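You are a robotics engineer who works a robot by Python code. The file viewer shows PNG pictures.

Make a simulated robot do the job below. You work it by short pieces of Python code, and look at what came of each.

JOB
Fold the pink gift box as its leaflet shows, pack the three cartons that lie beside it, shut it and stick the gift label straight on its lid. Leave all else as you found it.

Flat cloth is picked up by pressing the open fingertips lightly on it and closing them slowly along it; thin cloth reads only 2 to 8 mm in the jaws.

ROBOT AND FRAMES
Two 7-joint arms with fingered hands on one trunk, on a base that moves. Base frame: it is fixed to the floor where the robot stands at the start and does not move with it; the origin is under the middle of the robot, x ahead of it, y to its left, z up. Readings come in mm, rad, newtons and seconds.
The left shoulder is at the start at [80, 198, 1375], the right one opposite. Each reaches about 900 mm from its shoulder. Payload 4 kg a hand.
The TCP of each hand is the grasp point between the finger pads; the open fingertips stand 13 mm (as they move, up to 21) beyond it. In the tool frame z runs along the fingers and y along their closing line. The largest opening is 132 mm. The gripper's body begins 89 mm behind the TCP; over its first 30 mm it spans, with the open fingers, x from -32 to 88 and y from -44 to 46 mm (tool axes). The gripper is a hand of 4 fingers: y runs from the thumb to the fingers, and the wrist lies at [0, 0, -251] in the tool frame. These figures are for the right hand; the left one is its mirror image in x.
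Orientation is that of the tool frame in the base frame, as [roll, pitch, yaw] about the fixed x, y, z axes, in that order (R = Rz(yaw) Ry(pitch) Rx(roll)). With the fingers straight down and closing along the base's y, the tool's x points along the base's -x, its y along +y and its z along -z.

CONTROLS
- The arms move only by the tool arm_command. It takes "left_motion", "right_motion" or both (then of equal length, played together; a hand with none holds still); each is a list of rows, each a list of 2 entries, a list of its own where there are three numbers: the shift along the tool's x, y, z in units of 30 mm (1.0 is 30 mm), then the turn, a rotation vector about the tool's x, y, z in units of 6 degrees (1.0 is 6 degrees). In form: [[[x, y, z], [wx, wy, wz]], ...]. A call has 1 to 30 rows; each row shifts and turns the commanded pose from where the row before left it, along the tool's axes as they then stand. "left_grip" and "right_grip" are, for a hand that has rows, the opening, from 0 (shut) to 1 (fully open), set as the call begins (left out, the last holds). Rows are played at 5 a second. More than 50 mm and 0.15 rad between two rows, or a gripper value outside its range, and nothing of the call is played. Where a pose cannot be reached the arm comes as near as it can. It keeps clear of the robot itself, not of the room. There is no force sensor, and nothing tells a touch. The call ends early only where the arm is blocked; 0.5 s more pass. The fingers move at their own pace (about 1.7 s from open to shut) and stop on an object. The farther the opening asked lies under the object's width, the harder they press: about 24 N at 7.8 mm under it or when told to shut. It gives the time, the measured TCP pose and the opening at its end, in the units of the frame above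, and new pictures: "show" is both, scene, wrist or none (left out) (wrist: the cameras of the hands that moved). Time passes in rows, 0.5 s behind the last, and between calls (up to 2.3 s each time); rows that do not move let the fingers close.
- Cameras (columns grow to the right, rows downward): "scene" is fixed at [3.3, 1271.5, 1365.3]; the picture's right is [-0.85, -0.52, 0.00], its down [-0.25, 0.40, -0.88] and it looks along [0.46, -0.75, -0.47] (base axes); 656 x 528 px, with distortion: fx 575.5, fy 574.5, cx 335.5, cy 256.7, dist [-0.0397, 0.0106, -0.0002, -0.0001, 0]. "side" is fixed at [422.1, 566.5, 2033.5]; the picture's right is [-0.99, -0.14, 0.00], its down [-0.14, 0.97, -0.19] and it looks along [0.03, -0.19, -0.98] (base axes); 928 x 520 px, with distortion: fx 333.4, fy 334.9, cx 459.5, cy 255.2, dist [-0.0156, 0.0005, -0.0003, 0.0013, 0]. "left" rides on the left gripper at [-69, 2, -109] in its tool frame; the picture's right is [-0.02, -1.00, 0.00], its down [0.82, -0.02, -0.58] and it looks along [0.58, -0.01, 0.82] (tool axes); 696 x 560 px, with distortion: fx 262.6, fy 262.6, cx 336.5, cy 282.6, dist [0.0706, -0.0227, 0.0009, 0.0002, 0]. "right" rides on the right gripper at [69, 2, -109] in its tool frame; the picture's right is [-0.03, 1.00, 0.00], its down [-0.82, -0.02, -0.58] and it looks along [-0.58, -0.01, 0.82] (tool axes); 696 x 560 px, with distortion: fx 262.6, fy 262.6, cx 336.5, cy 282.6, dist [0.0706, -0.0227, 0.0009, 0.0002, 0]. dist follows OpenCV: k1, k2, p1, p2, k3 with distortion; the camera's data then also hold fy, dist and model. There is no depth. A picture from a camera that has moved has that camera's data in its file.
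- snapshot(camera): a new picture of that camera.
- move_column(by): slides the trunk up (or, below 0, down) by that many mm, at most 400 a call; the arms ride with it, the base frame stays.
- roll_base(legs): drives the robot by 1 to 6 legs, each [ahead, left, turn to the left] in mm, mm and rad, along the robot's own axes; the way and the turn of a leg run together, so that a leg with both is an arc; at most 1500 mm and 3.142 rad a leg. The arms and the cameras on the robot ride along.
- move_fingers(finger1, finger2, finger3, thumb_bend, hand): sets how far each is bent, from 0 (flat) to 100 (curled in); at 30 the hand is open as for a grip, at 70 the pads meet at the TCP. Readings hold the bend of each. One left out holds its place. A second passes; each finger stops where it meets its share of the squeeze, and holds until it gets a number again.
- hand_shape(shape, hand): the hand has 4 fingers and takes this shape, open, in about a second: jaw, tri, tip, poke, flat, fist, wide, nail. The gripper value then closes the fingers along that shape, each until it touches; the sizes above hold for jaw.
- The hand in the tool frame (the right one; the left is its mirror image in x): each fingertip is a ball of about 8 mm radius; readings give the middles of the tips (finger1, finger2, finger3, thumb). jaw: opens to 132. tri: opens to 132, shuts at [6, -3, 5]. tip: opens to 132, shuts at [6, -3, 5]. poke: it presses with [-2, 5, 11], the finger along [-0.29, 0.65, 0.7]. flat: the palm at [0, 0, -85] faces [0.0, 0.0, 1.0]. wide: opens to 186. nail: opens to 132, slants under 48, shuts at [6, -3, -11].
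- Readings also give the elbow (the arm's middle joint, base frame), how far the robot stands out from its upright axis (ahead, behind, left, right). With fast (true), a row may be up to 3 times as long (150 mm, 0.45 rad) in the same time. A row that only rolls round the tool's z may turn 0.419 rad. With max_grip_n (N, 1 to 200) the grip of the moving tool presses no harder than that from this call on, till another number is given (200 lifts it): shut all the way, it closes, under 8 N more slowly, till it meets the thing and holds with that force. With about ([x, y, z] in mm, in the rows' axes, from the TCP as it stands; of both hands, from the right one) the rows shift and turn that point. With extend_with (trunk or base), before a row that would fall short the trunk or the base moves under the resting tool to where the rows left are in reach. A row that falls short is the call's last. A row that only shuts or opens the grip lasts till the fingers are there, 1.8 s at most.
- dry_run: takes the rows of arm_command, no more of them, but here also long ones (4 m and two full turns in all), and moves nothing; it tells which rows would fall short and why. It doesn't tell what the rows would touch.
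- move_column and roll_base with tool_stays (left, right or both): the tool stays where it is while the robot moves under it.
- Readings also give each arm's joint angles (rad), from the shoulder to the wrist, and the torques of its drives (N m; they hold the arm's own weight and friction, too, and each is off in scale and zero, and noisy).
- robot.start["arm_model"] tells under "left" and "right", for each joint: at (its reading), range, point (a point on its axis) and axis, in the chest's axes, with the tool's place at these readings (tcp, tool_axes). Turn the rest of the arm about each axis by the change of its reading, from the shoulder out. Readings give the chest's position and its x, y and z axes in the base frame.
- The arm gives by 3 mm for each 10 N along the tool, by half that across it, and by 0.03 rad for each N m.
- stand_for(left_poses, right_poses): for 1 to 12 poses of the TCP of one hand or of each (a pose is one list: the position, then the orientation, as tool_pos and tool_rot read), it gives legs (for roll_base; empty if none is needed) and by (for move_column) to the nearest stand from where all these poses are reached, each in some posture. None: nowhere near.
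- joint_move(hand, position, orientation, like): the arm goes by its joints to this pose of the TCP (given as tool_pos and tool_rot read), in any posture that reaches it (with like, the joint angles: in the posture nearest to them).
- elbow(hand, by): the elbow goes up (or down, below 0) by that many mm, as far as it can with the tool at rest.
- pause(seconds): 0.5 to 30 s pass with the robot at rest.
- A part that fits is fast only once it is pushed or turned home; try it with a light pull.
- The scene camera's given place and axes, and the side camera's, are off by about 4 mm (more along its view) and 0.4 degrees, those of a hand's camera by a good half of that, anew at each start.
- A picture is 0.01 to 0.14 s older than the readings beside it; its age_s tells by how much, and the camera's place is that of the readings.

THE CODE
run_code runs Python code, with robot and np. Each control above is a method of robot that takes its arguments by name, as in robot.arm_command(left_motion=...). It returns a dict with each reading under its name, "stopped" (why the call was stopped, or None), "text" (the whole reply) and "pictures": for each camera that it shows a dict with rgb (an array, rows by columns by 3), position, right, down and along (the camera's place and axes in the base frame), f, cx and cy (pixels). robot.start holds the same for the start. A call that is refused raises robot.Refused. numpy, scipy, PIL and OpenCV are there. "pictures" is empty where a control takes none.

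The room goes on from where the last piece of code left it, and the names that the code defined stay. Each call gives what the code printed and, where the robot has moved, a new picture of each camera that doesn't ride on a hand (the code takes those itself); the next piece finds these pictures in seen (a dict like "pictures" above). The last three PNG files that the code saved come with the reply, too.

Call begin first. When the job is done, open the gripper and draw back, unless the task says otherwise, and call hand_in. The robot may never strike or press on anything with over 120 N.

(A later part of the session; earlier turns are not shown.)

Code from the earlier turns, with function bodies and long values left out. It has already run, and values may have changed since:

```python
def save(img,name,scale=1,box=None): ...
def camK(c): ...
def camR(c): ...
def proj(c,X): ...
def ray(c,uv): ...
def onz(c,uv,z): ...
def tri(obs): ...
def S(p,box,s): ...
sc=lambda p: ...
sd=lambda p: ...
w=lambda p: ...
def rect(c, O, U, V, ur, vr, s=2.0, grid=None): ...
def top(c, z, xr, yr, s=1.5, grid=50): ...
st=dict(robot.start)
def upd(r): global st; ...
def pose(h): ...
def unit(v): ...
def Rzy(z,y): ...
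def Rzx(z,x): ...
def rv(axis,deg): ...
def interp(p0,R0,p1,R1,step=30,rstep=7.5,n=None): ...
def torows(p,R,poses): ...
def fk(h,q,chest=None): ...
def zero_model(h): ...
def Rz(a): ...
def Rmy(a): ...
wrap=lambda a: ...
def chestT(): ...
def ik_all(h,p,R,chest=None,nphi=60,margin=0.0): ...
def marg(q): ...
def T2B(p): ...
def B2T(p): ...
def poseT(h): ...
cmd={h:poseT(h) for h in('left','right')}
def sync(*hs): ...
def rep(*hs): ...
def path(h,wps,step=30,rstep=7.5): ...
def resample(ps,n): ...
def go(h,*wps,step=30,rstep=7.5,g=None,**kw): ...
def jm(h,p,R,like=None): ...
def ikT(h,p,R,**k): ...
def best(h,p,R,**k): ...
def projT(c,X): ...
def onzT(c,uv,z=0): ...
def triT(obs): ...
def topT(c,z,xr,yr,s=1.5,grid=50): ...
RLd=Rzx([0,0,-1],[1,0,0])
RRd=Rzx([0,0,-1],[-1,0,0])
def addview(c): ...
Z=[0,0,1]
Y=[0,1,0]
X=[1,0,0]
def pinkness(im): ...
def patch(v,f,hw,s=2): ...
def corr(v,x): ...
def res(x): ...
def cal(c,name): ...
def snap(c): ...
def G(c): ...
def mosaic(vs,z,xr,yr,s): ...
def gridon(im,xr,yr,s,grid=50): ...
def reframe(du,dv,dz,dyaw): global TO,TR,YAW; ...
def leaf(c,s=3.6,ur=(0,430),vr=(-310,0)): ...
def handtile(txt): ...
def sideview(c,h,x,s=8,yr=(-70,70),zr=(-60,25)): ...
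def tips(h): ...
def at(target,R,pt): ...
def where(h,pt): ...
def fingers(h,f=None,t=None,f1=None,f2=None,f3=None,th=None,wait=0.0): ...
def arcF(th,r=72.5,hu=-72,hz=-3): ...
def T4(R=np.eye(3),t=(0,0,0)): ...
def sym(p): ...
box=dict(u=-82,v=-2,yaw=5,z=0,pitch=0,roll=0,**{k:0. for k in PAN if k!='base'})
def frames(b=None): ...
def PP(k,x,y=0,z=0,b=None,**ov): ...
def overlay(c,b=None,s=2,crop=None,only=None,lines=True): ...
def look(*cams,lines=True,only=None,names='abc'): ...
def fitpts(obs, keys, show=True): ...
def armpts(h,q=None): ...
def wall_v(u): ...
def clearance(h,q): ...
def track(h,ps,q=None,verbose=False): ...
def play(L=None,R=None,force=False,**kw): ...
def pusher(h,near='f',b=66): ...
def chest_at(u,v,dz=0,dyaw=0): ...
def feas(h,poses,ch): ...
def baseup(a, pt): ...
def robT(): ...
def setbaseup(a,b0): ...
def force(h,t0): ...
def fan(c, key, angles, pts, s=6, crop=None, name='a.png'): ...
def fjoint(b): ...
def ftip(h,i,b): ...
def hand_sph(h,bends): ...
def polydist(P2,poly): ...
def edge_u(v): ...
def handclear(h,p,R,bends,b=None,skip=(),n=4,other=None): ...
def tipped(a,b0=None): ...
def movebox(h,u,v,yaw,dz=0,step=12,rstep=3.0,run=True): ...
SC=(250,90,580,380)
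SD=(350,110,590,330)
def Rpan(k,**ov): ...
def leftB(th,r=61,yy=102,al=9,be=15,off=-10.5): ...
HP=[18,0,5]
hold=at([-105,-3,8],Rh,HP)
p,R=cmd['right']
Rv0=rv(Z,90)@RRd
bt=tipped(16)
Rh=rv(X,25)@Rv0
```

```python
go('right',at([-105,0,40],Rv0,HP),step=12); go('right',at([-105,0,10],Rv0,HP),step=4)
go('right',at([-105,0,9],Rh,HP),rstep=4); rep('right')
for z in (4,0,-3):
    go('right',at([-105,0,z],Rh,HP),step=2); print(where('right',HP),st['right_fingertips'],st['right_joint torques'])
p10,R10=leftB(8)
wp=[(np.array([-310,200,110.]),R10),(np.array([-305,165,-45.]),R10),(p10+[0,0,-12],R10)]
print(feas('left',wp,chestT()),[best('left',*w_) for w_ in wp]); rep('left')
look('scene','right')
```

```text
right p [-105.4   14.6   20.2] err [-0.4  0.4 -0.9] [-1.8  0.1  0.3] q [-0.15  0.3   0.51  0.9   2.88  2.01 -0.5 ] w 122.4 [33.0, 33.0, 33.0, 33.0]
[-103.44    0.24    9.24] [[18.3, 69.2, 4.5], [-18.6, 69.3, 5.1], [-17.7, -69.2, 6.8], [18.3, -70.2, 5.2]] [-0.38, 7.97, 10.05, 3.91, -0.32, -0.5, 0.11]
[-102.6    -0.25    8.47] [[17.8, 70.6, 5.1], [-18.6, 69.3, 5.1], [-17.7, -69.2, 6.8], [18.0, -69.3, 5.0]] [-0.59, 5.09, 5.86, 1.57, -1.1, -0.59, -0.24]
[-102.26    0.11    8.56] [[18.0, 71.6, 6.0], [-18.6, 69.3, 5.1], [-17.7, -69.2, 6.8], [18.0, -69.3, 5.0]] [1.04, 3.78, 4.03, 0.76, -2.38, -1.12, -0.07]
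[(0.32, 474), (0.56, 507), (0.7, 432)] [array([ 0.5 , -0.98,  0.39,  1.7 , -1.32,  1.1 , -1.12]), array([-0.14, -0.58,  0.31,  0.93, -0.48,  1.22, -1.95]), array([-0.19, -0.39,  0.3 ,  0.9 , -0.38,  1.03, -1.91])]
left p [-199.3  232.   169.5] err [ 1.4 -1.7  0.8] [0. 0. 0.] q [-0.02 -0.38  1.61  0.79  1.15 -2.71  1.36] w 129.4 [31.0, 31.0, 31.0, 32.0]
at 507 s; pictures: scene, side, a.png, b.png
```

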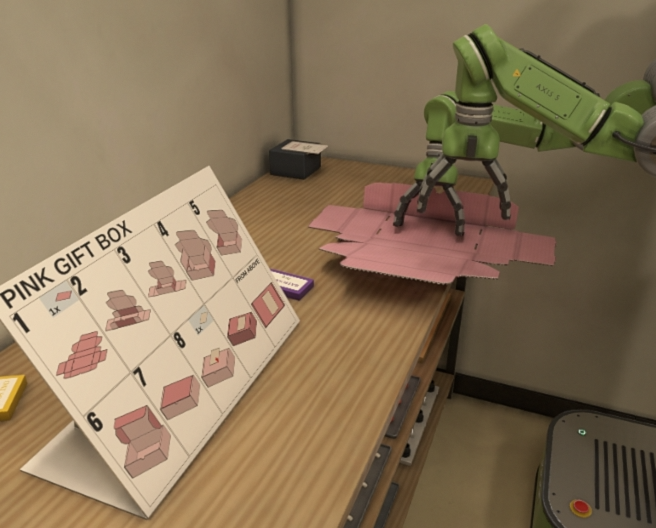

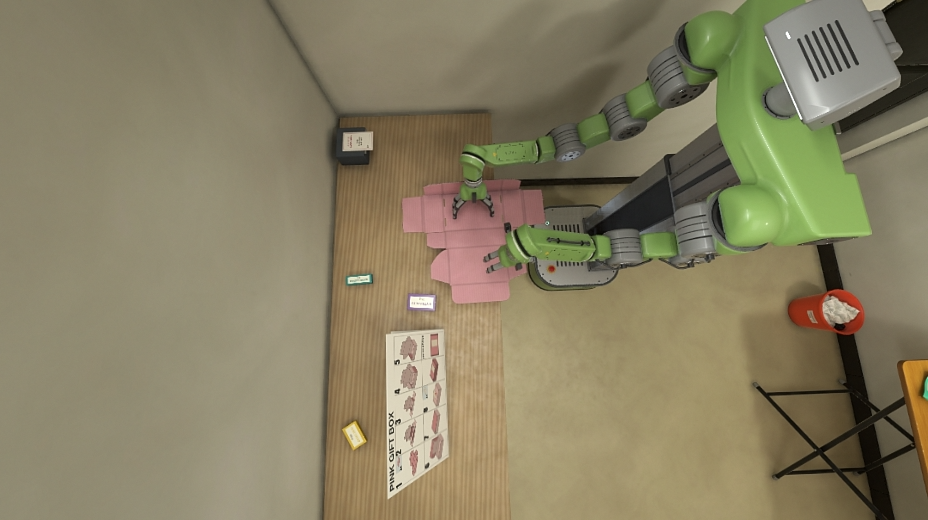

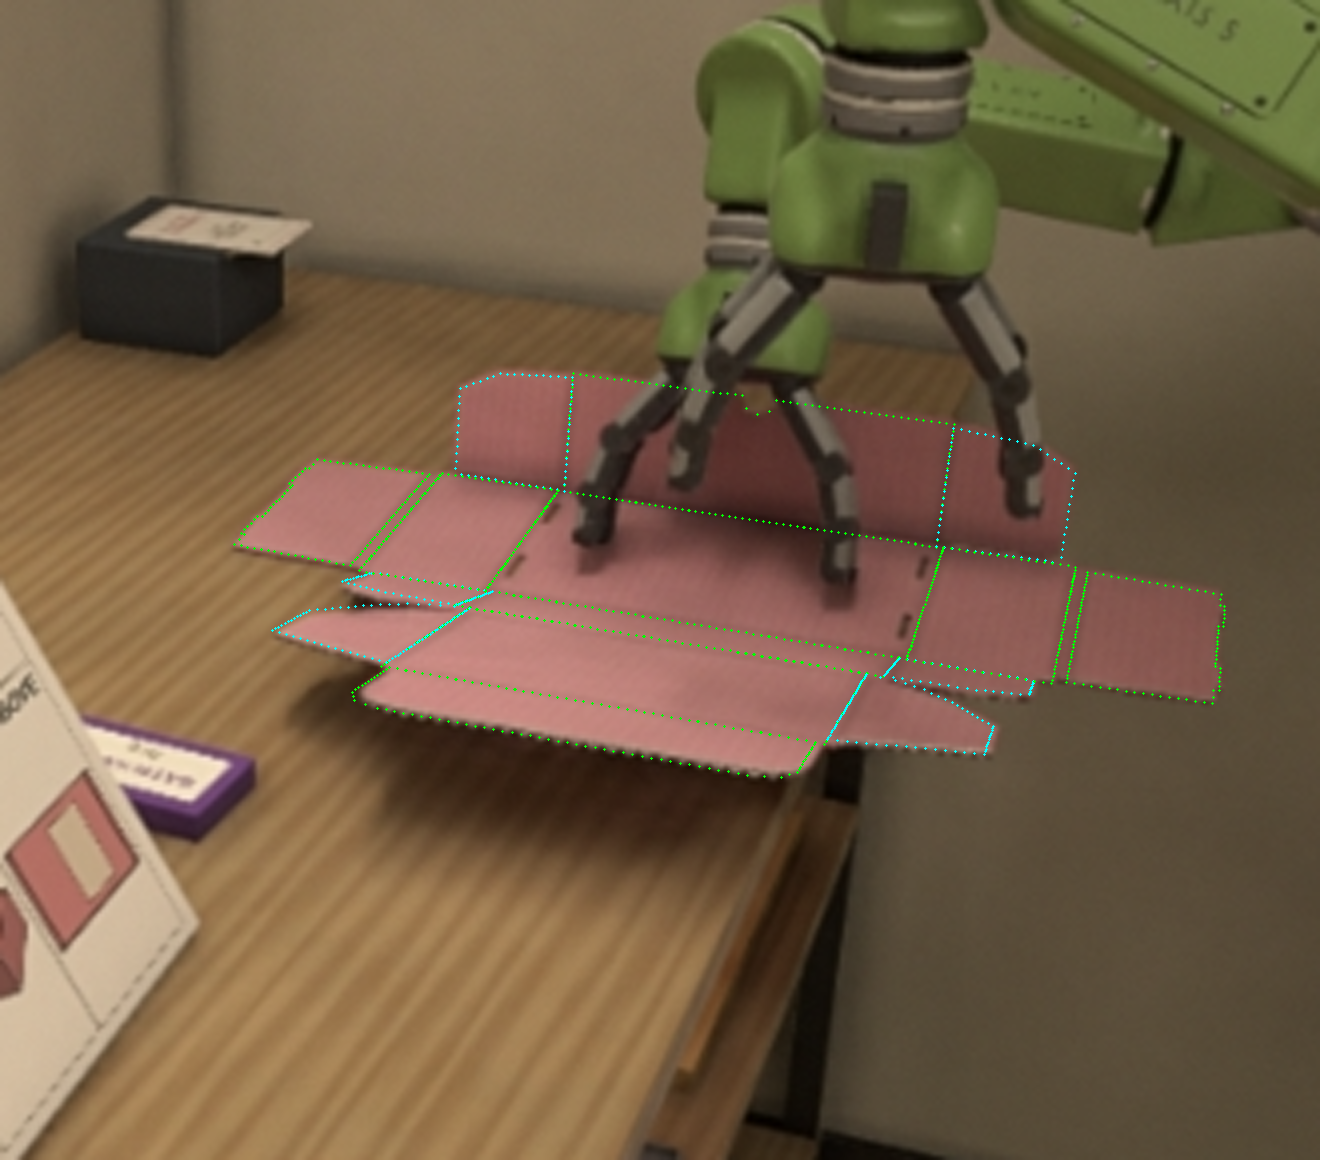

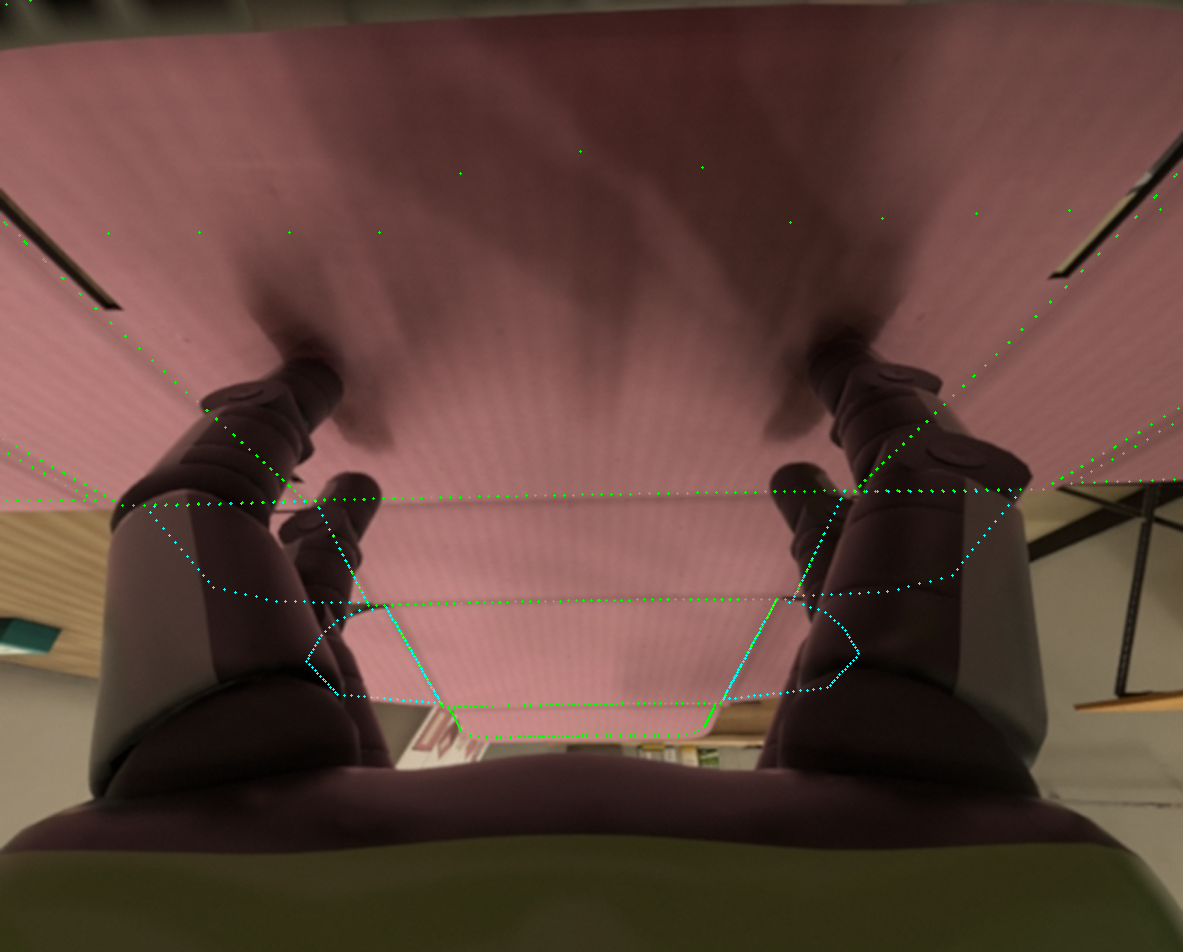

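```python
box.update(v=4)
upd(robot.hand_shape(shape='jaw',hand='left')); play(L=[cmd['left']]*2,lg=0.0)
for w_ in wp+[leftB(60),leftB(111)]:
    Q=ikT('left',*w_); Qn=Q[Q[:,5]<0]; print(Qn[np.argmax(marg(Qn))] if len(Qn) else None, Q[np.argmax(marg(Q))])
def dry(h,ps):
    p,R=cmd[h]; print(robot.dry_run(**{h+'_motion':torows(p,R,ps)})['text'].split('\n')[0])
dry('left',path('left',[([-220,250,170],RLd),([-270,230,150],rv(Y,-45)@RLd),wp[0],wp[1],wp[2]],step=100,rstep=30))
```

```text
[ 0.49 -0.68 -0.18  2.03  2.37 -1.06  2.66] [ 0.49 -0.68 -0.18  2.03 -1.34  1.06 -1.06]
[-0.14 -0.71  0.98  0.14 -2.83 -1.53  1.93] [-0.14 -0.59  0.32  0.93 -0.48  1.22 -1.95]
[-0.19 -0.5   0.94  0.12 -2.85 -1.34  1.86] [-0.19 -0.39  0.3   0.9  -0.38  1.03 -1.91]
None [-0.26 -0.7   0.4   1.57 -0.01  0.18 -2.66]
[-0.76 -0.43  0.08  1.93 -0.89 -0.89 -2.01] [-0.76 -0.43  0.08  1.93  1.78  0.89  0.66]
left hand would fall short: row 8, 9, 10, 11 (row 8: the arm would meet the robot's body; short by 27.0 mm and 0.419 rad; another posture of the arm reaches the last pose; with extend_with the robot looks for a place from which the rows are in reach)
at 514 s; pictures: scene, side
```

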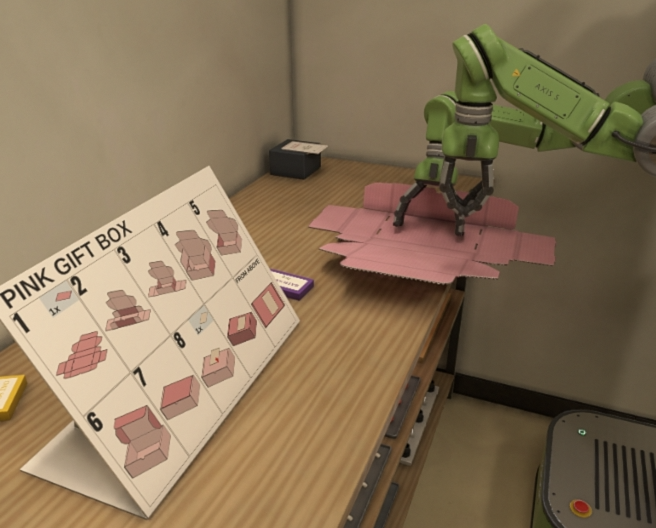

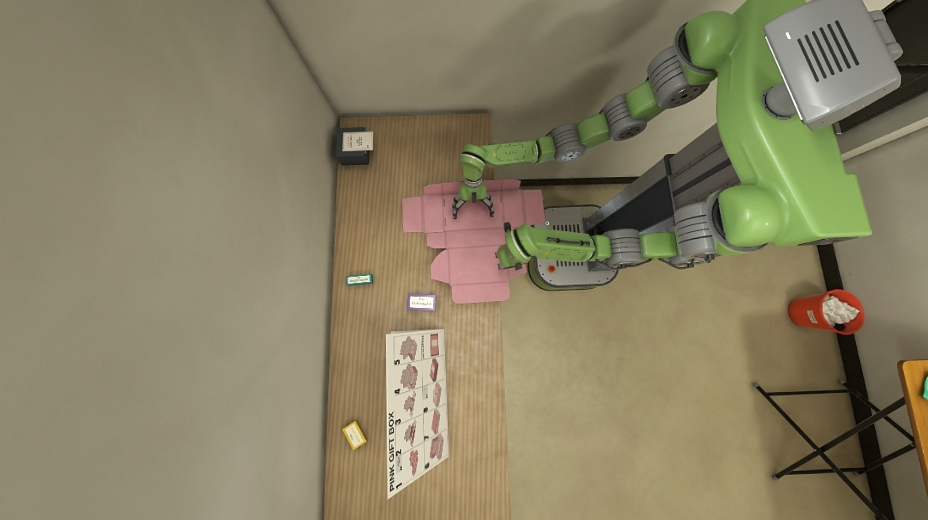

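```python
go('left',([-260,470,160],None))
Rpre=rv(Z,20)@R10; ppre=np.array([-290,470,170.])
Q=ikT('left',ppre,Rpre); Qp=Q[Q[:,5]>0]; q=Qp[np.argmax(marg(Qp))]; print(q)
jm('left',ppre,Rpre,like=q); rep('left')
pw=[([-300,300,90],R10),([-305,175,20],R10),wp[1],wp[2]]
dry('left',path('left',pw,step=100,rstep=30)+[leftB(t) for t in range(10,112,8)])
```

```text
[ 1.3  -0.61  0.46  1.67 -1.85  1.46 -0.65]
left p [-289.6  470.9  170.6] err [0.4 0.9 0.6] [ 0.1  0.1 -0.1] q [ 1.31 -0.62  0.48  1.66 -1.86  1.47 -0.65] w 0.0 [72.0, 72.0, 71.0, 71.0]
left hand would fall short: row 3, 4, 5, 6, 7, 8, 9, 10, 11, 12, 13, 14, 15, 16, 17, 18, 19 (row 3: the arm would meet the robot's body; short by 36.0 mm and 0.0 rad; another posture of the arm reaches the last pose; with extend_with the robot looks for a place from which the rows are in reach)
at 523 s; pictures: scene, side
```

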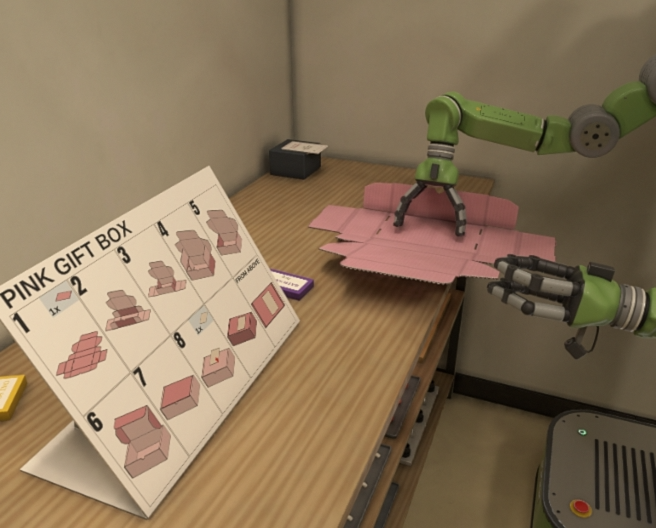

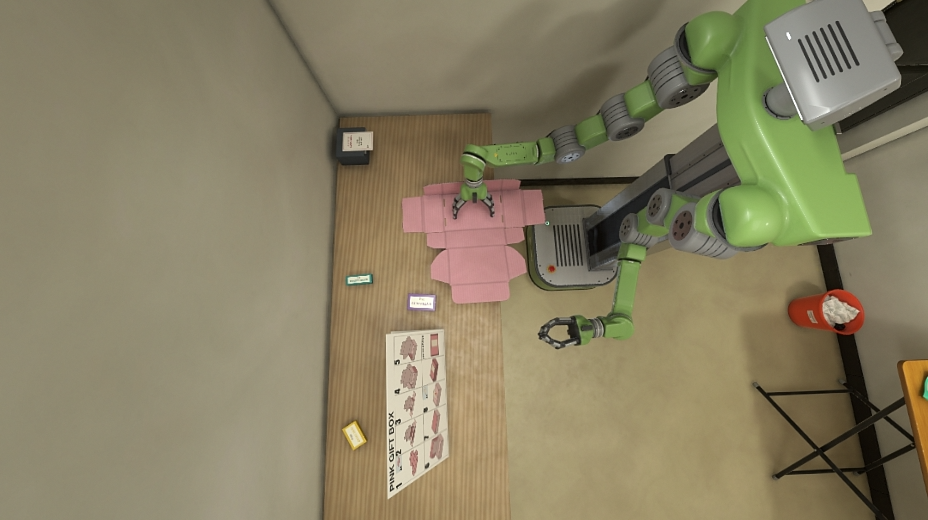

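```python
pw=[([-180,400,160],Rpre),([-190,160,150],R10),([-300,150,110],R10),([-305,155,-45],R10),wp[2]]
dry('left',path('left',pw,step=100,rstep=30)+[leftB(t) for t in range(10,112,8)])
for p,R in path('left',pw,step=40): print(p.round(),handclear('left',p,R,[70]*4,other=(*poseT('right'),[33]*4),n=2))
```

```text
left hand would fall short: row 3, 4, 5, 6, 7, 8, 9, 10, 11, 12, 13, 14, 15, 16, 17, 18, 19, 20, 21, 22, 23 (row 3: the arm would meet the robot's body; short by 29.0 mm and 0.035 rad; another posture of the arm reaches the last pose; with extend_with the robot looks for a place from which the rows are in reach)
[-262.  452.  168.] [(116, 'tuck', 'f0l1'), (161, 'lid', 'f0l1')]
[-235.  435.  165.] [(89, 'tuck', 'f0l1'), (134, 'lid', 'f0l1')]
[-208.  418.  162.] [(67, 'tuck', 'f0l1'), (110, 'lid', 'f0l1')]
[-180.  400.  160.] [(50, 'tuck', 'f0l1'), (91, 'lid', 'f0l0')]
[-181.  366.  159.] [(51, 'tuck', 'f0l1'), (71, 'lid', 'f0l1')]
[-183.  331.  157.] [(56, 'tuck', 'f3l1'), (61, 'lid', 'f0l1')]
[-184.  297.  156.] [(39, 'dL', 'cam'), (57, 'tuck', 'f3l1')]
[-186.  263.  154.] [(14, 'dL', 'cam'), (60, 'lid', 'cam')]
[-187.  229.  153.] [(3, 'dL', 'cam'), (61, 'lid', 'cam')]
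[-189.  194.  151.] [(8, 'dL', 'cam'), (63, 'lid', 'cam')]
[-190.  160.  150.] [(14, 'dL', 'cam'), (55, 'eBL', 'cam')]
[-227.  157.  137.] [(33, 'dL', 'cam'), (62, 'eBL', 'cam')]
[-263.  153.  123.] [(57, 'dL', 'f3l0'), (70, 'eBL', 'f0l1')]
[-300.  150.  110.] [(58, 'dL', 'f3l1'), (65, 'eBL', 'f0l2')]
[-301.  151.   71.] [(29, 'eBL', 'f0l2'), (33, 'dL', 'f3l1')]
[-302.  152.   32.] [(8, 'eBL', 'tip0'), (34, 'dL', 'f3l2')]
[-304.  154.   -6.] [(12, 'eBL', 'tip1'), (41, 'iL', 'f1l1')]
[-305.  155.  -45.] [(41, 'eBL', 'tip1'), (54, 'iL', 'f1l1')]
[-273.  151.  -41.] [(32, 'eBL', 'f1l2'), (44, 'oL', 'f1l1')]
[-241.  147.  -36.] [(26, 'eBL', 'f1l1'), (34, 'B', 'tip1')]
[-209.  142.  -32.] [(5, 'table', 'tip3'), (21, 'B', 'f1l2')]
at 523 s; pictures: scene, side
```

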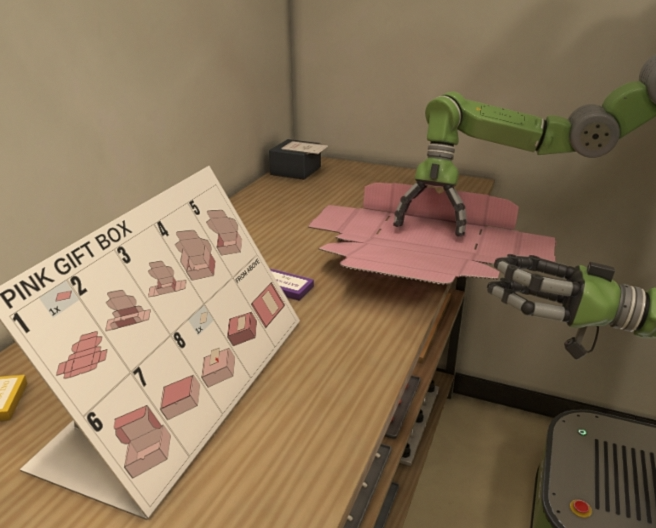

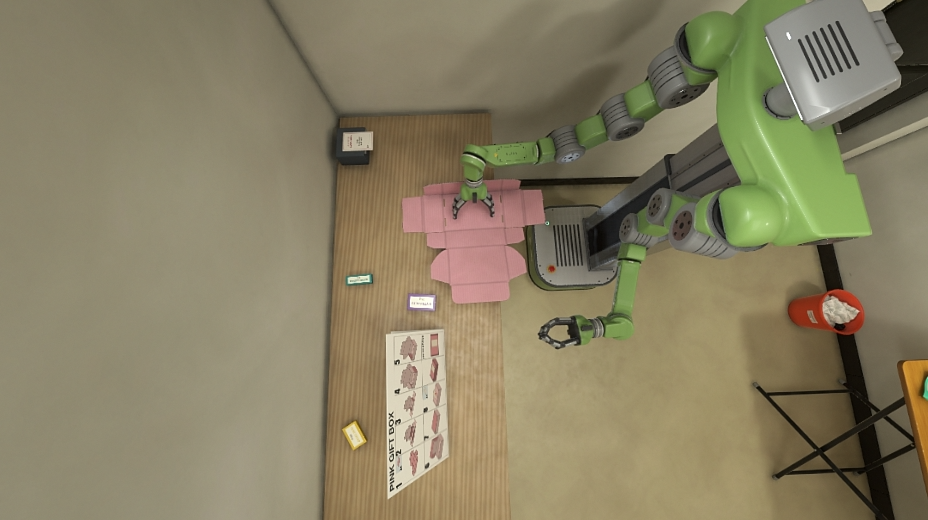

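```python
pw=[([-200,500,190],Rpre),([-90,380,200],Rpre),([-70,180,200],R10),([-200,150,190],R10),([-305,145,130],R10),([-310,155,-45],R10),wp[2]]
dry('left',path('left',pw,step=150,rstep=30)+[leftB(t) for t in range(10,112,8)])
print([handclear('left',p,R,[70]*4,other=(*poseT('right'),[33]*4),n=1)[0] for p,R in path('left',pw,step=40)])
```

```text
left hand would fall short: row 18, 19, 20, 21, 22, 23 (row 18: joint 7 at its end (1 is at the shoulder); short by 4.0 mm and 0.07 rad; another posture of the arm reaches the last pose; with extend_with the robot looks for a place from which the rows are in reach)
[(137, 'tuck', 'f0l1'), (132, 'tuck', 'f0l1'), (131, 'tuck', 'f0l1'), (110, 'tuck', 'f0l1'), (94, 'tuck', 'f0l0'), (76, 'tuck', 'cam'), (49, 'tuck', 'cam'), (29, 'tuck', 'cam'), (22, 'tuck', 'cam'), (28, 'tuck', 'cam'), (35, 'tuck', 'cam'), (41, 'lid', 'cam'), (48, 'lid', 'cam'), (55, 'lid', 'cam'), (54, 'dL', 'cam'), (53, 'dL', 'cam'), (53, 'dL', 'cam'), (56, 'dL', 'cam'), (56, 'dL', 'cam'), (67, 'dL', 'cam'), (83, 'dL', 'f3l1'), (79, 'dL', 'f3l1'), (51, 'dL', 'f3l1'), (21, 'eBL', 'tip0'), (13, 'eBL', 'tip0'), (17, 'eBL', 'tip1'), (43, 'eBL', 'tip1'), (32, 'eBL', 'f1l2'), (26, 'eBL', 'f1l1'), (5, 'table', 'tip3')]
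at 523 s; pictures: scene, side
```

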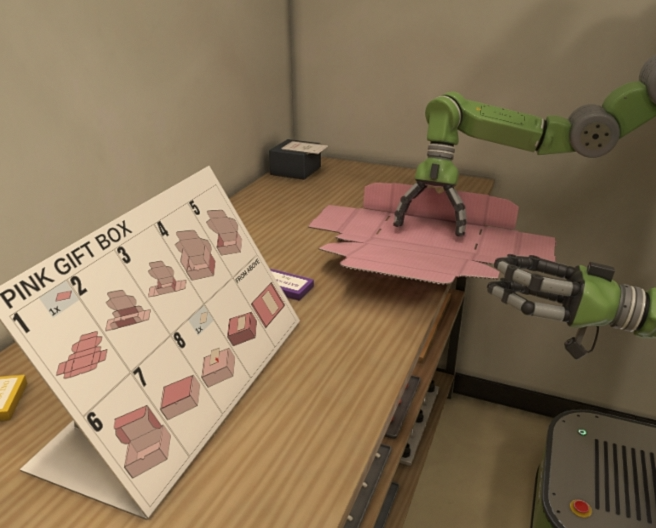

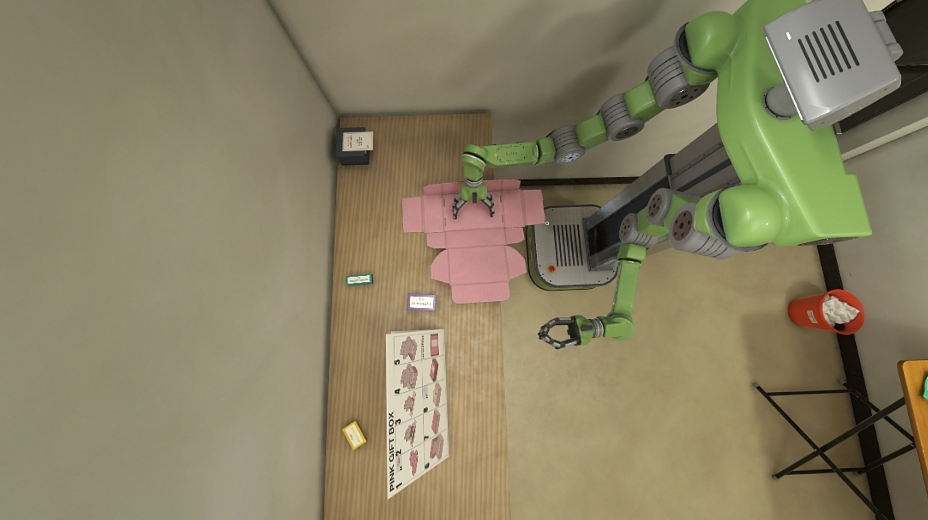

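```python
def leftB(th,r=61,yy=102,al=9,be=15,off=-10.5):
    M=Rpan('B',B=th); a,b_=np.radians([al,be])
    z=M@np.array([-np.sin(b_),-np.cos(a)*np.cos(b_),np.sin(a)]); R=Rzx(z,-M[:,2])
    return at(PP('B',r,yy,off,B=th),R,[-18,0,5])
p10,R10=leftB(8); Rmid=Rpre@rv(Z,90)
pw=[([-250,480,180],Rmid),([-200,500,170],rv(Z,20)@R10),([-90,380,170],None),([-70,180,170],R10),([-200,150,160],R10),([-305,145,110],R10),([-385+75,155,-45],R10),(p10+[0,0,-12],R10)]
dry('left',path('left',pw,step=150,rstep=45)+[leftB(t) for t in range(10,112,10)])
print([handclear('left',p,R,[70]*4,other=(*poseT('right'),[33]*4),n=1)[0] for p,R in path('left',pw,step=40,rstep=20)])
for th in (20,50,90,111): print(handclear('left',*leftB(th),[70]*4,dict(box,B=th,lid=0),skip=[(k,f) for k in('B','eBL','lid','dL') for f in('tip','f0l','f1l','f2l','f3l')],other=(*poseT('right'),[33]*4)))
```

```text
left hand would fall short: row 4, 5, 6, 7, 8, 9, 10, 11, 12, 13, 14, 15, 16, 17, 18, 19, 20, 21, 22, 23, 24 (row 4: joint 7 at its end (1 is at the shoulder); short by 21.0 mm and 0.593 rad; another posture of the arm reaches the last pose; with extend_with the robot looks for a place from which the rows are in reach)
[(143, 'tuck', 'f0l1'), (144, 'tuck', 'f1l1'), (138, 'tuck', 'f1l1'), (136, 'tuck', 'f1l1'), (138, 'tuck', 'f1l1'), (141, 'tuck', 'f1l2'), (142, 'tuck', 'f2l2'), (134, 'tuck', 'f2l1'), (126, 'tuck', 'f2l1'), (120, 'tuck', 'f2l1'), (95, 'tuck', 'f2l1'), (75, 'tuck', 'f2l0'), (61, 'tuck', 'f2l0'), (46, 'tuck', 'palm'), (37, 'tuck', 'brk'), (32, 'tuck', 'brk'), (37, 'tuck', 'brk'), (44, 'tuck', 'brk'), (41, 'dL', 'wrist'), (36, 'dL', 'wrist'), (33, 'dL', 'wrist'), (46, 'dL', 'wrist'), (62, 'dL', 'wrist'), (62, 'dL', 'brk'), (67, 'dL', 'brk'), (71, 'dL', 'palm'), (64, 'dL', 'f1l1'), (63, 'dL', 'f1l1'),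 (30, 'eBL', 'tip2'), (10, 'eBL', 'tip2'), (15, 'eBL', 'tip3'), (43, 'eBL', 'tip3'), (32, 'eBL', 'f3l2'), (26, 'eBL', 'f3l1'), (5, 'table', 'tip1')]
[(5, 'table', 'tip1'), (22, 'eBL', 'palm'), (24, 'dL', 'palm'), (26, 'oL', 'f3l1')]
[(13, 'table', 'tip2'), (22, 'eBL', 'palm'), (24, 'dL', 'palm'), (27, 'oL', 'f3l1')]
[(22, 'eBL', 'palm'), (24, 'dL', 'palm'), (28, 'oL', 'f3l1'), (34, 'base', 'f3l1')]
[(22, 'eBL', 'palm'), (24, 'dL', 'palm'), (28, 'oL', 'f3l1'), (34, 'base', 'f3l1')]
at 523 s; pictures: scene, side
```

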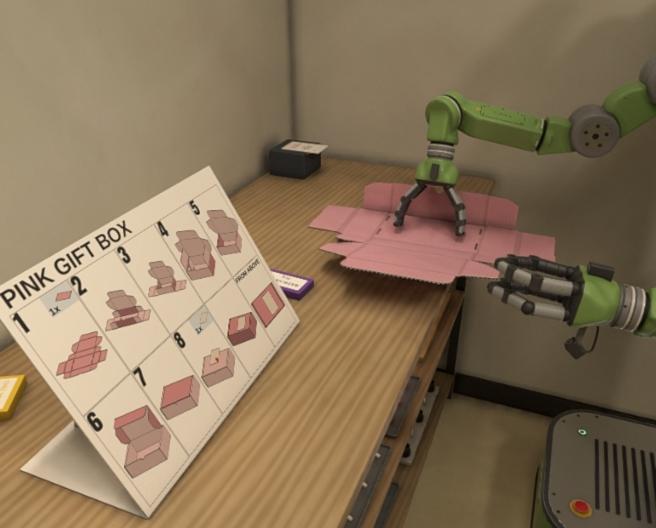

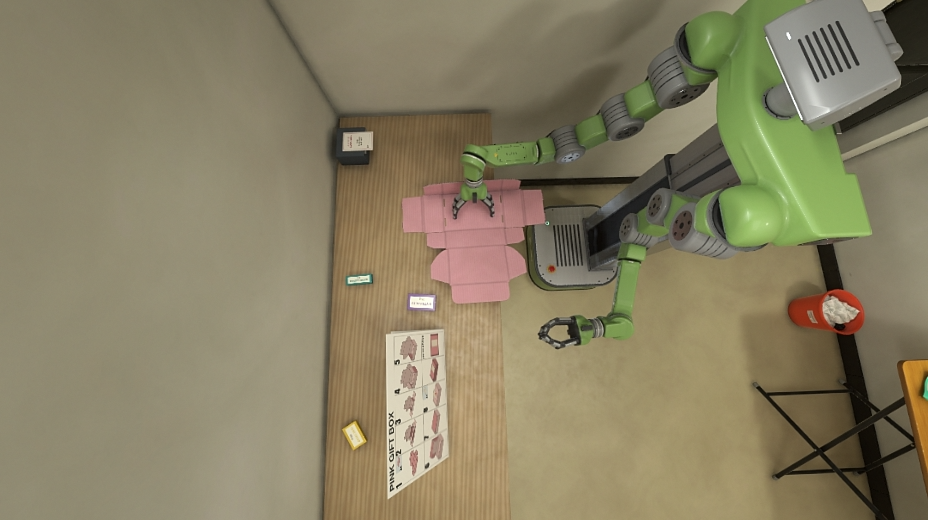

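```python
Rmid=Rpre@rv(Z,-90)
pw=[([-250,480,180],Rmid),([-200,500,170],rv(Z,20)@R10),([-90,380,170],None),([-70,180,170],R10),([-200,150,160],R10),([-305,145,110],R10),([-312,155,-45],R10),(p10+[0,0,-12],R10)]
def dry(h,ps):
    p,R=cmd[h]; t=robot.dry_run(**{h+'_motion':torows(p,R,ps)})['text'].split('\n')[0]; print(t); return 'every row' in t
if dry('left',path('left',pw,step=150,rstep=45)+[leftB(t) for t in range(10,112,10)]):
    go('left',*pw[:6],step=25); go('left',pw[6],step=15); go('left',(p10+[-15,0,-12],R10),step=12); rep()
    look('left','scene')
```

```text
every row is in reach
left p [-222.1  143.5  -32.1] err [2.  0.2 0.1] [-0.1 -0.   0.1] q [-0.21 -0.39  0.22  0.99 -0.34  1.02  1.22] w 0.0 [72.0, 72.0, 71.0, 71.0]
right p [-102.7   15.3   20. ] err [ 2.3  1.1 10.9] [-2.2 -0.5  0.4] q [-0.15  0.43  0.21  1.11  2.84  2.07 -0.52] w 127.4 [32.0, 33.0, 33.0, 33.0]
at 539 s; pictures: scene, side, a.png, b.png
```

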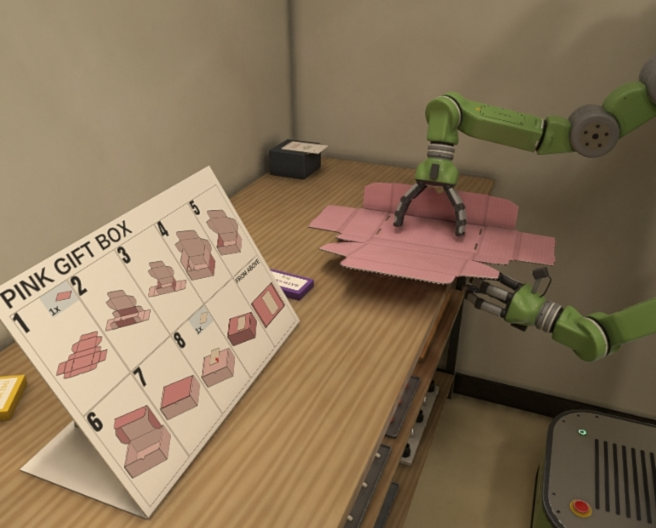

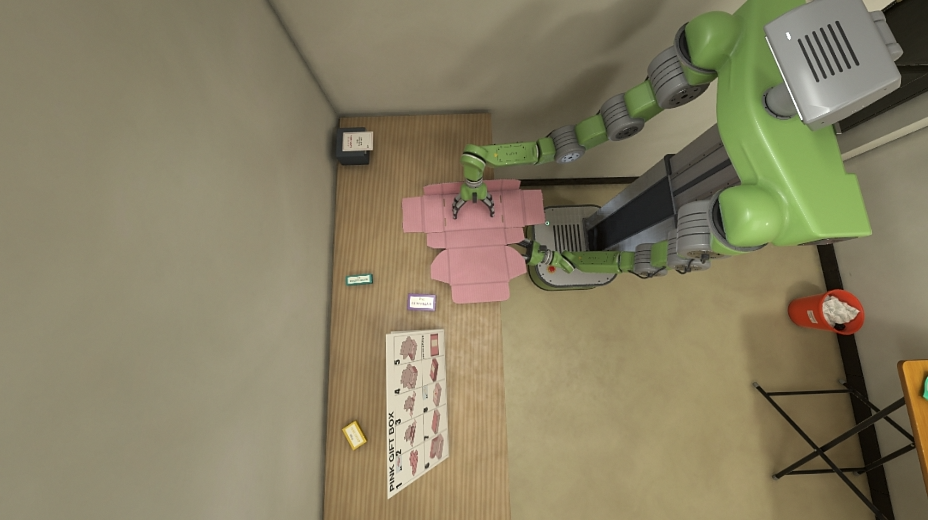

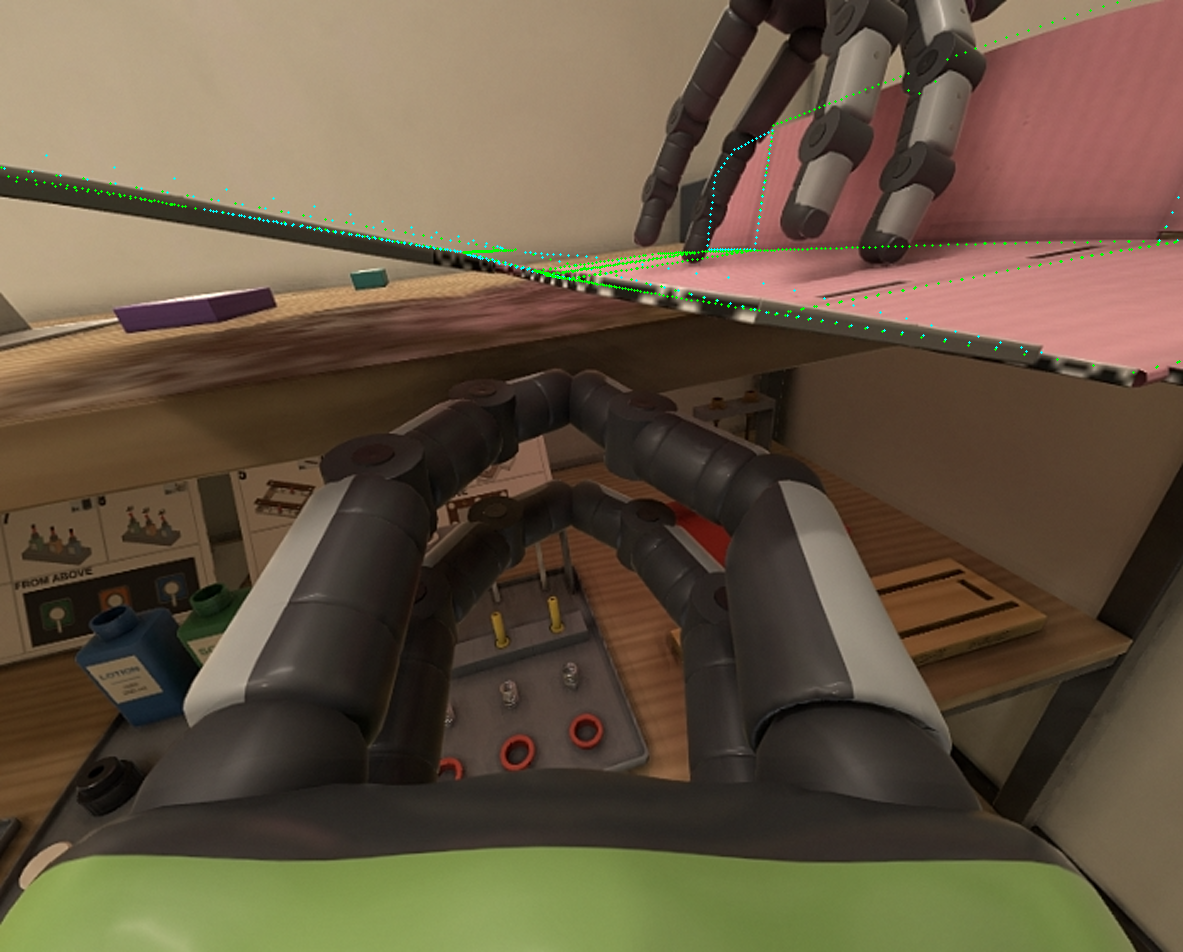

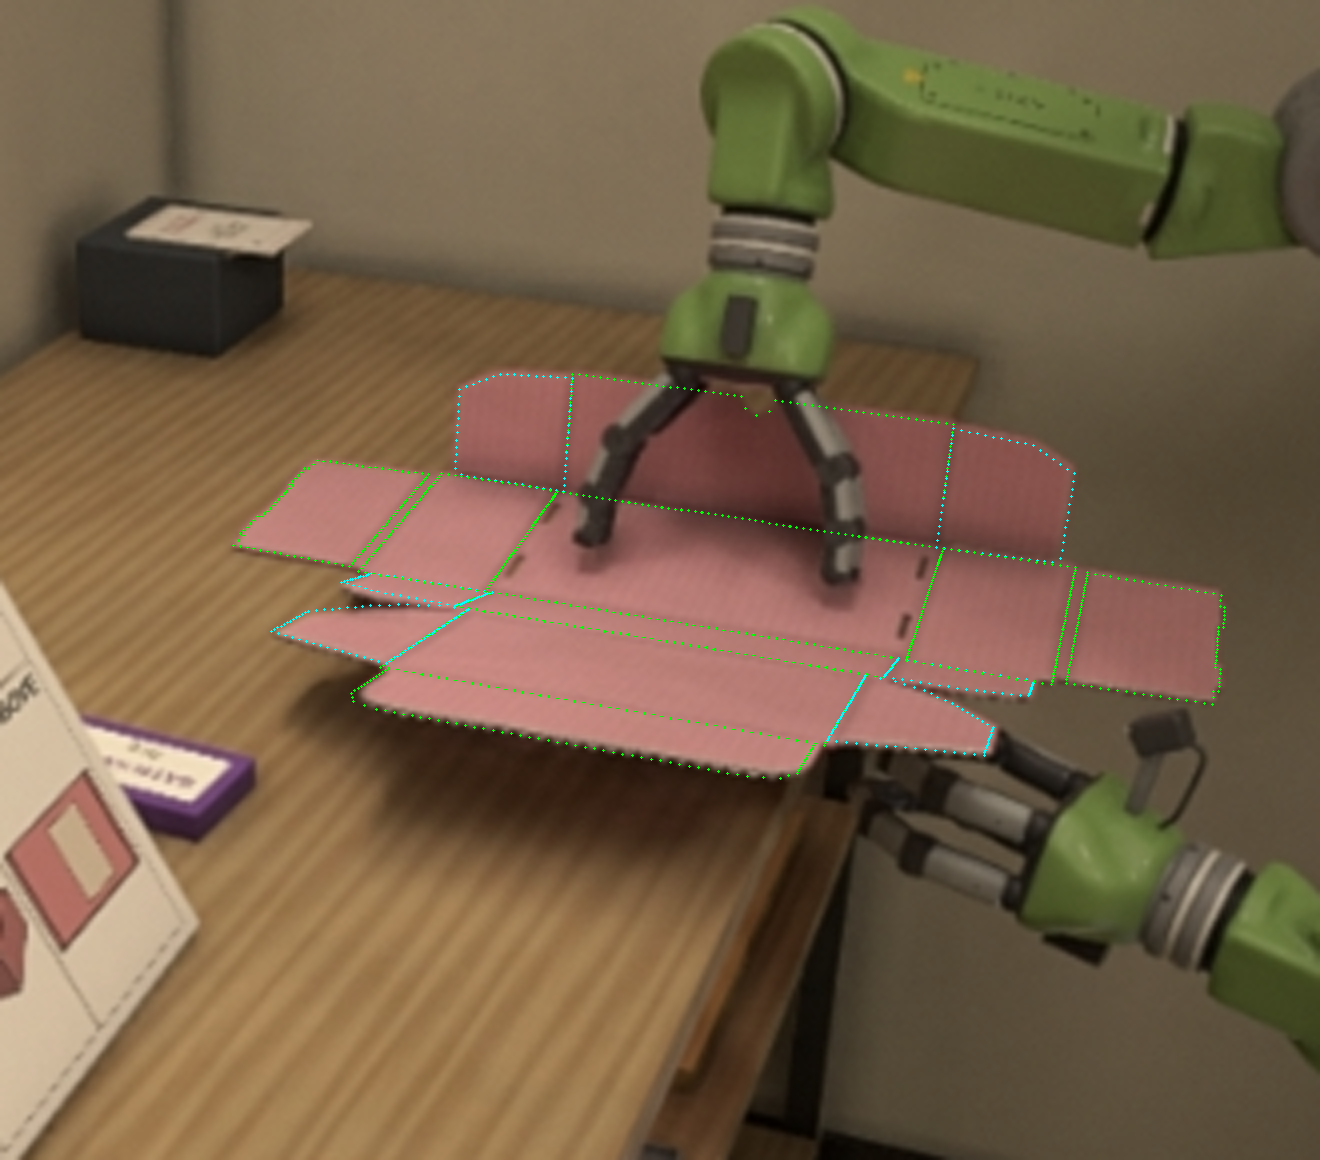

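```python
LB=lambda t:leftB(t,r=59,yy=103,al=10,off=-11)
play(L=interp(*cmd['left'],*LB(12),step=6)+[LB(t) for t in range(15,66,3)]); rep()
box.update(B=63,lid=-2); look('left','scene')
```

```text
left p [-207.9  131.1   39.1] err [ 1.8 -0.6 -0.5] [-0.1 -0.   0.1] q [-0.27 -0.73  0.45  1.54  0.02  0.17  0.41] w 0.0 [72.0, 72.0, 71.0, 71.0]
right p [-102.5   15.2   19.9] err [ 2.5  1.  10.8] [-2.3 -0.5  0.5] q [-0.15  0.43  0.21  1.11  2.84  2.07 -0.52] w 127.8 [31.0, 33.0, 33.0, 33.0]
at 544 s; pictures: scene, side, a.png, b.png
```

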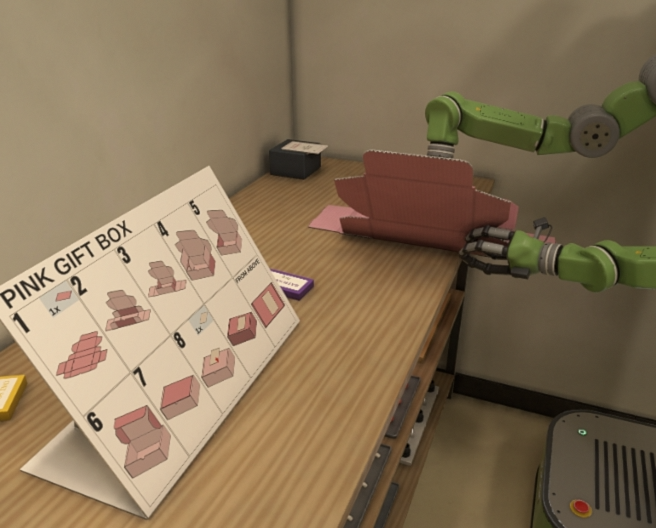

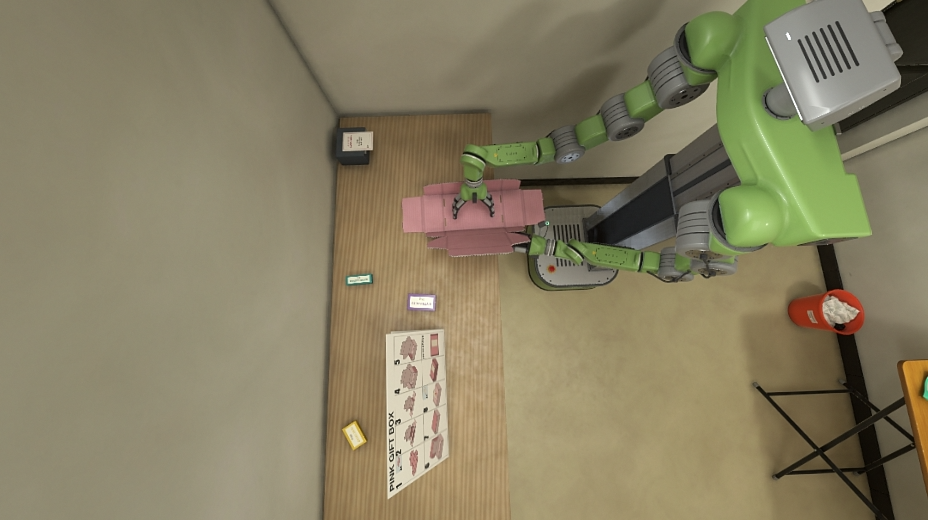

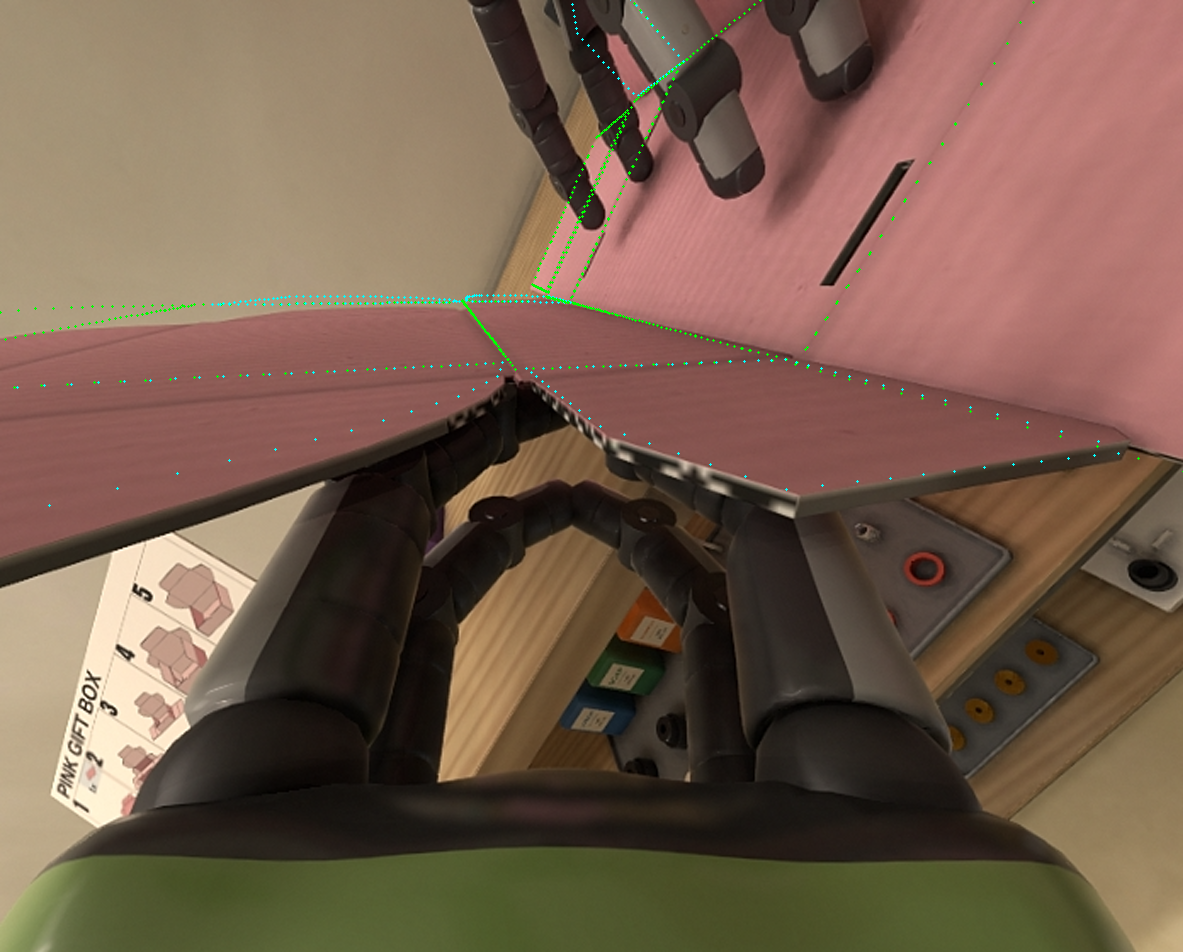

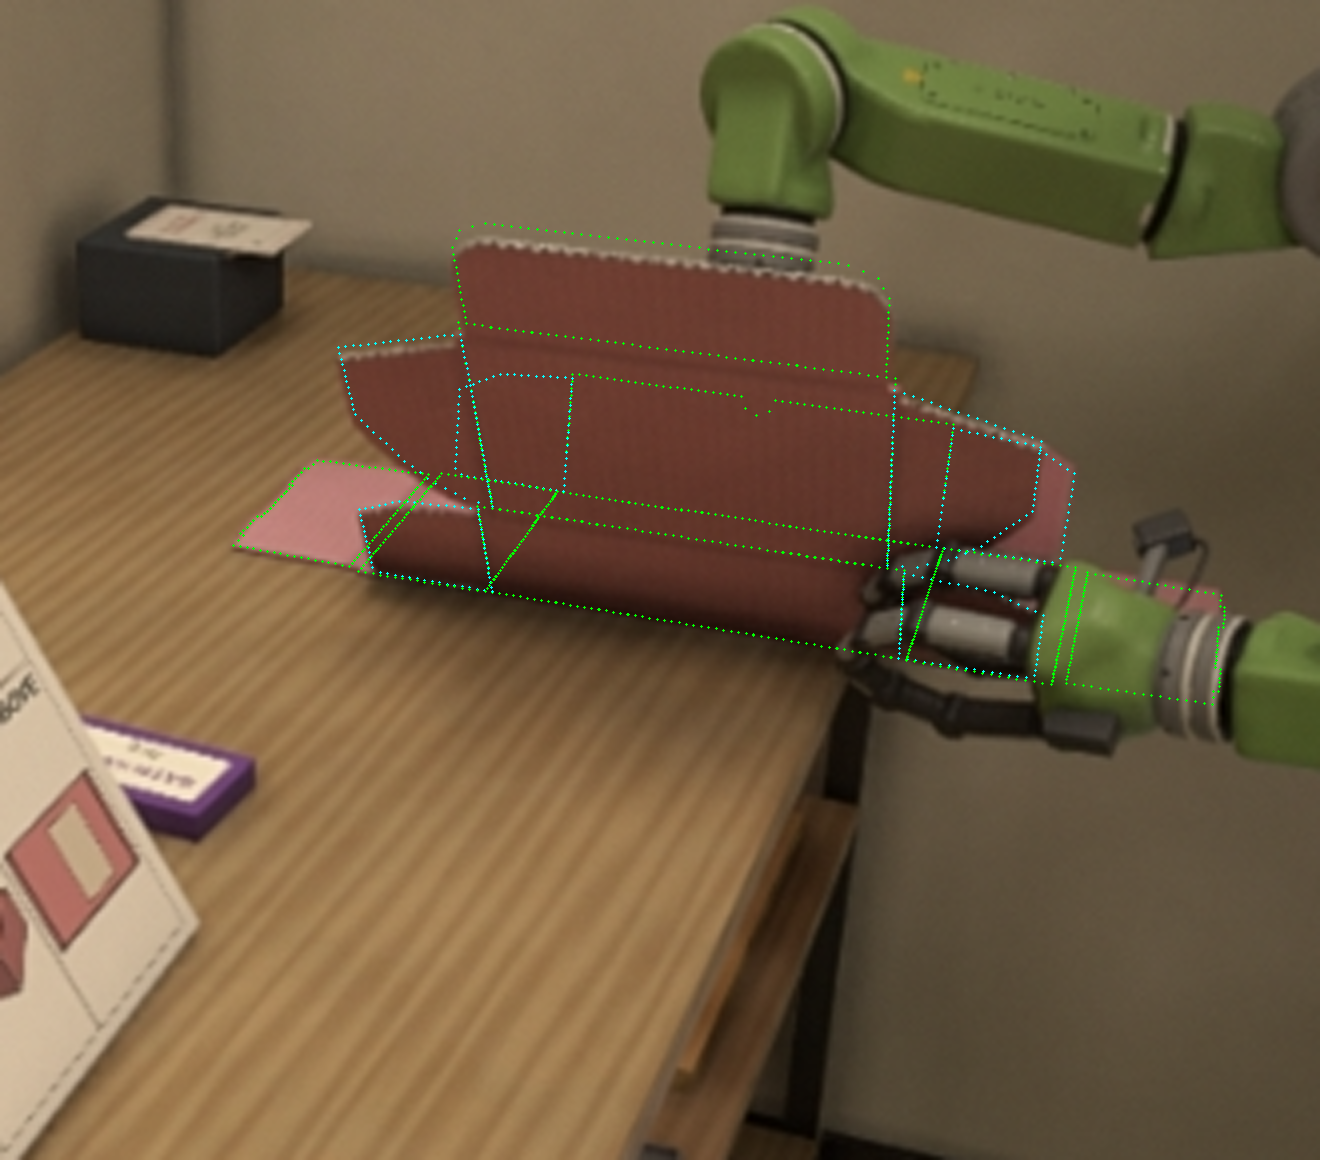

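```python
play(L=[LB(t) for t in np.arange(65,108.1,2.15)]); rep()
box.update(B=107,lid=0); look('left','scene')
```

```text
left p [-208.6   88.2   67.5] err [1.1 0.1 1.8] [-0.1  0.   0.1] q [-0.72 -1.18  1.5   0.87  1.39  0.71 -1.81] w 0.0 [72.0, 72.0, 71.0, 71.0]
right p [-102.5   15.1   19.9] err [ 2.5  0.9 10.8] [-2.3 -0.5  0.5] q [-0.15  0.43  0.21  1.11  2.84  2.07 -0.52] w 127.8 [31.0, 33.0, 33.0, 33.0]
at 548 s; pictures: scene, side, a.png, b.png
```

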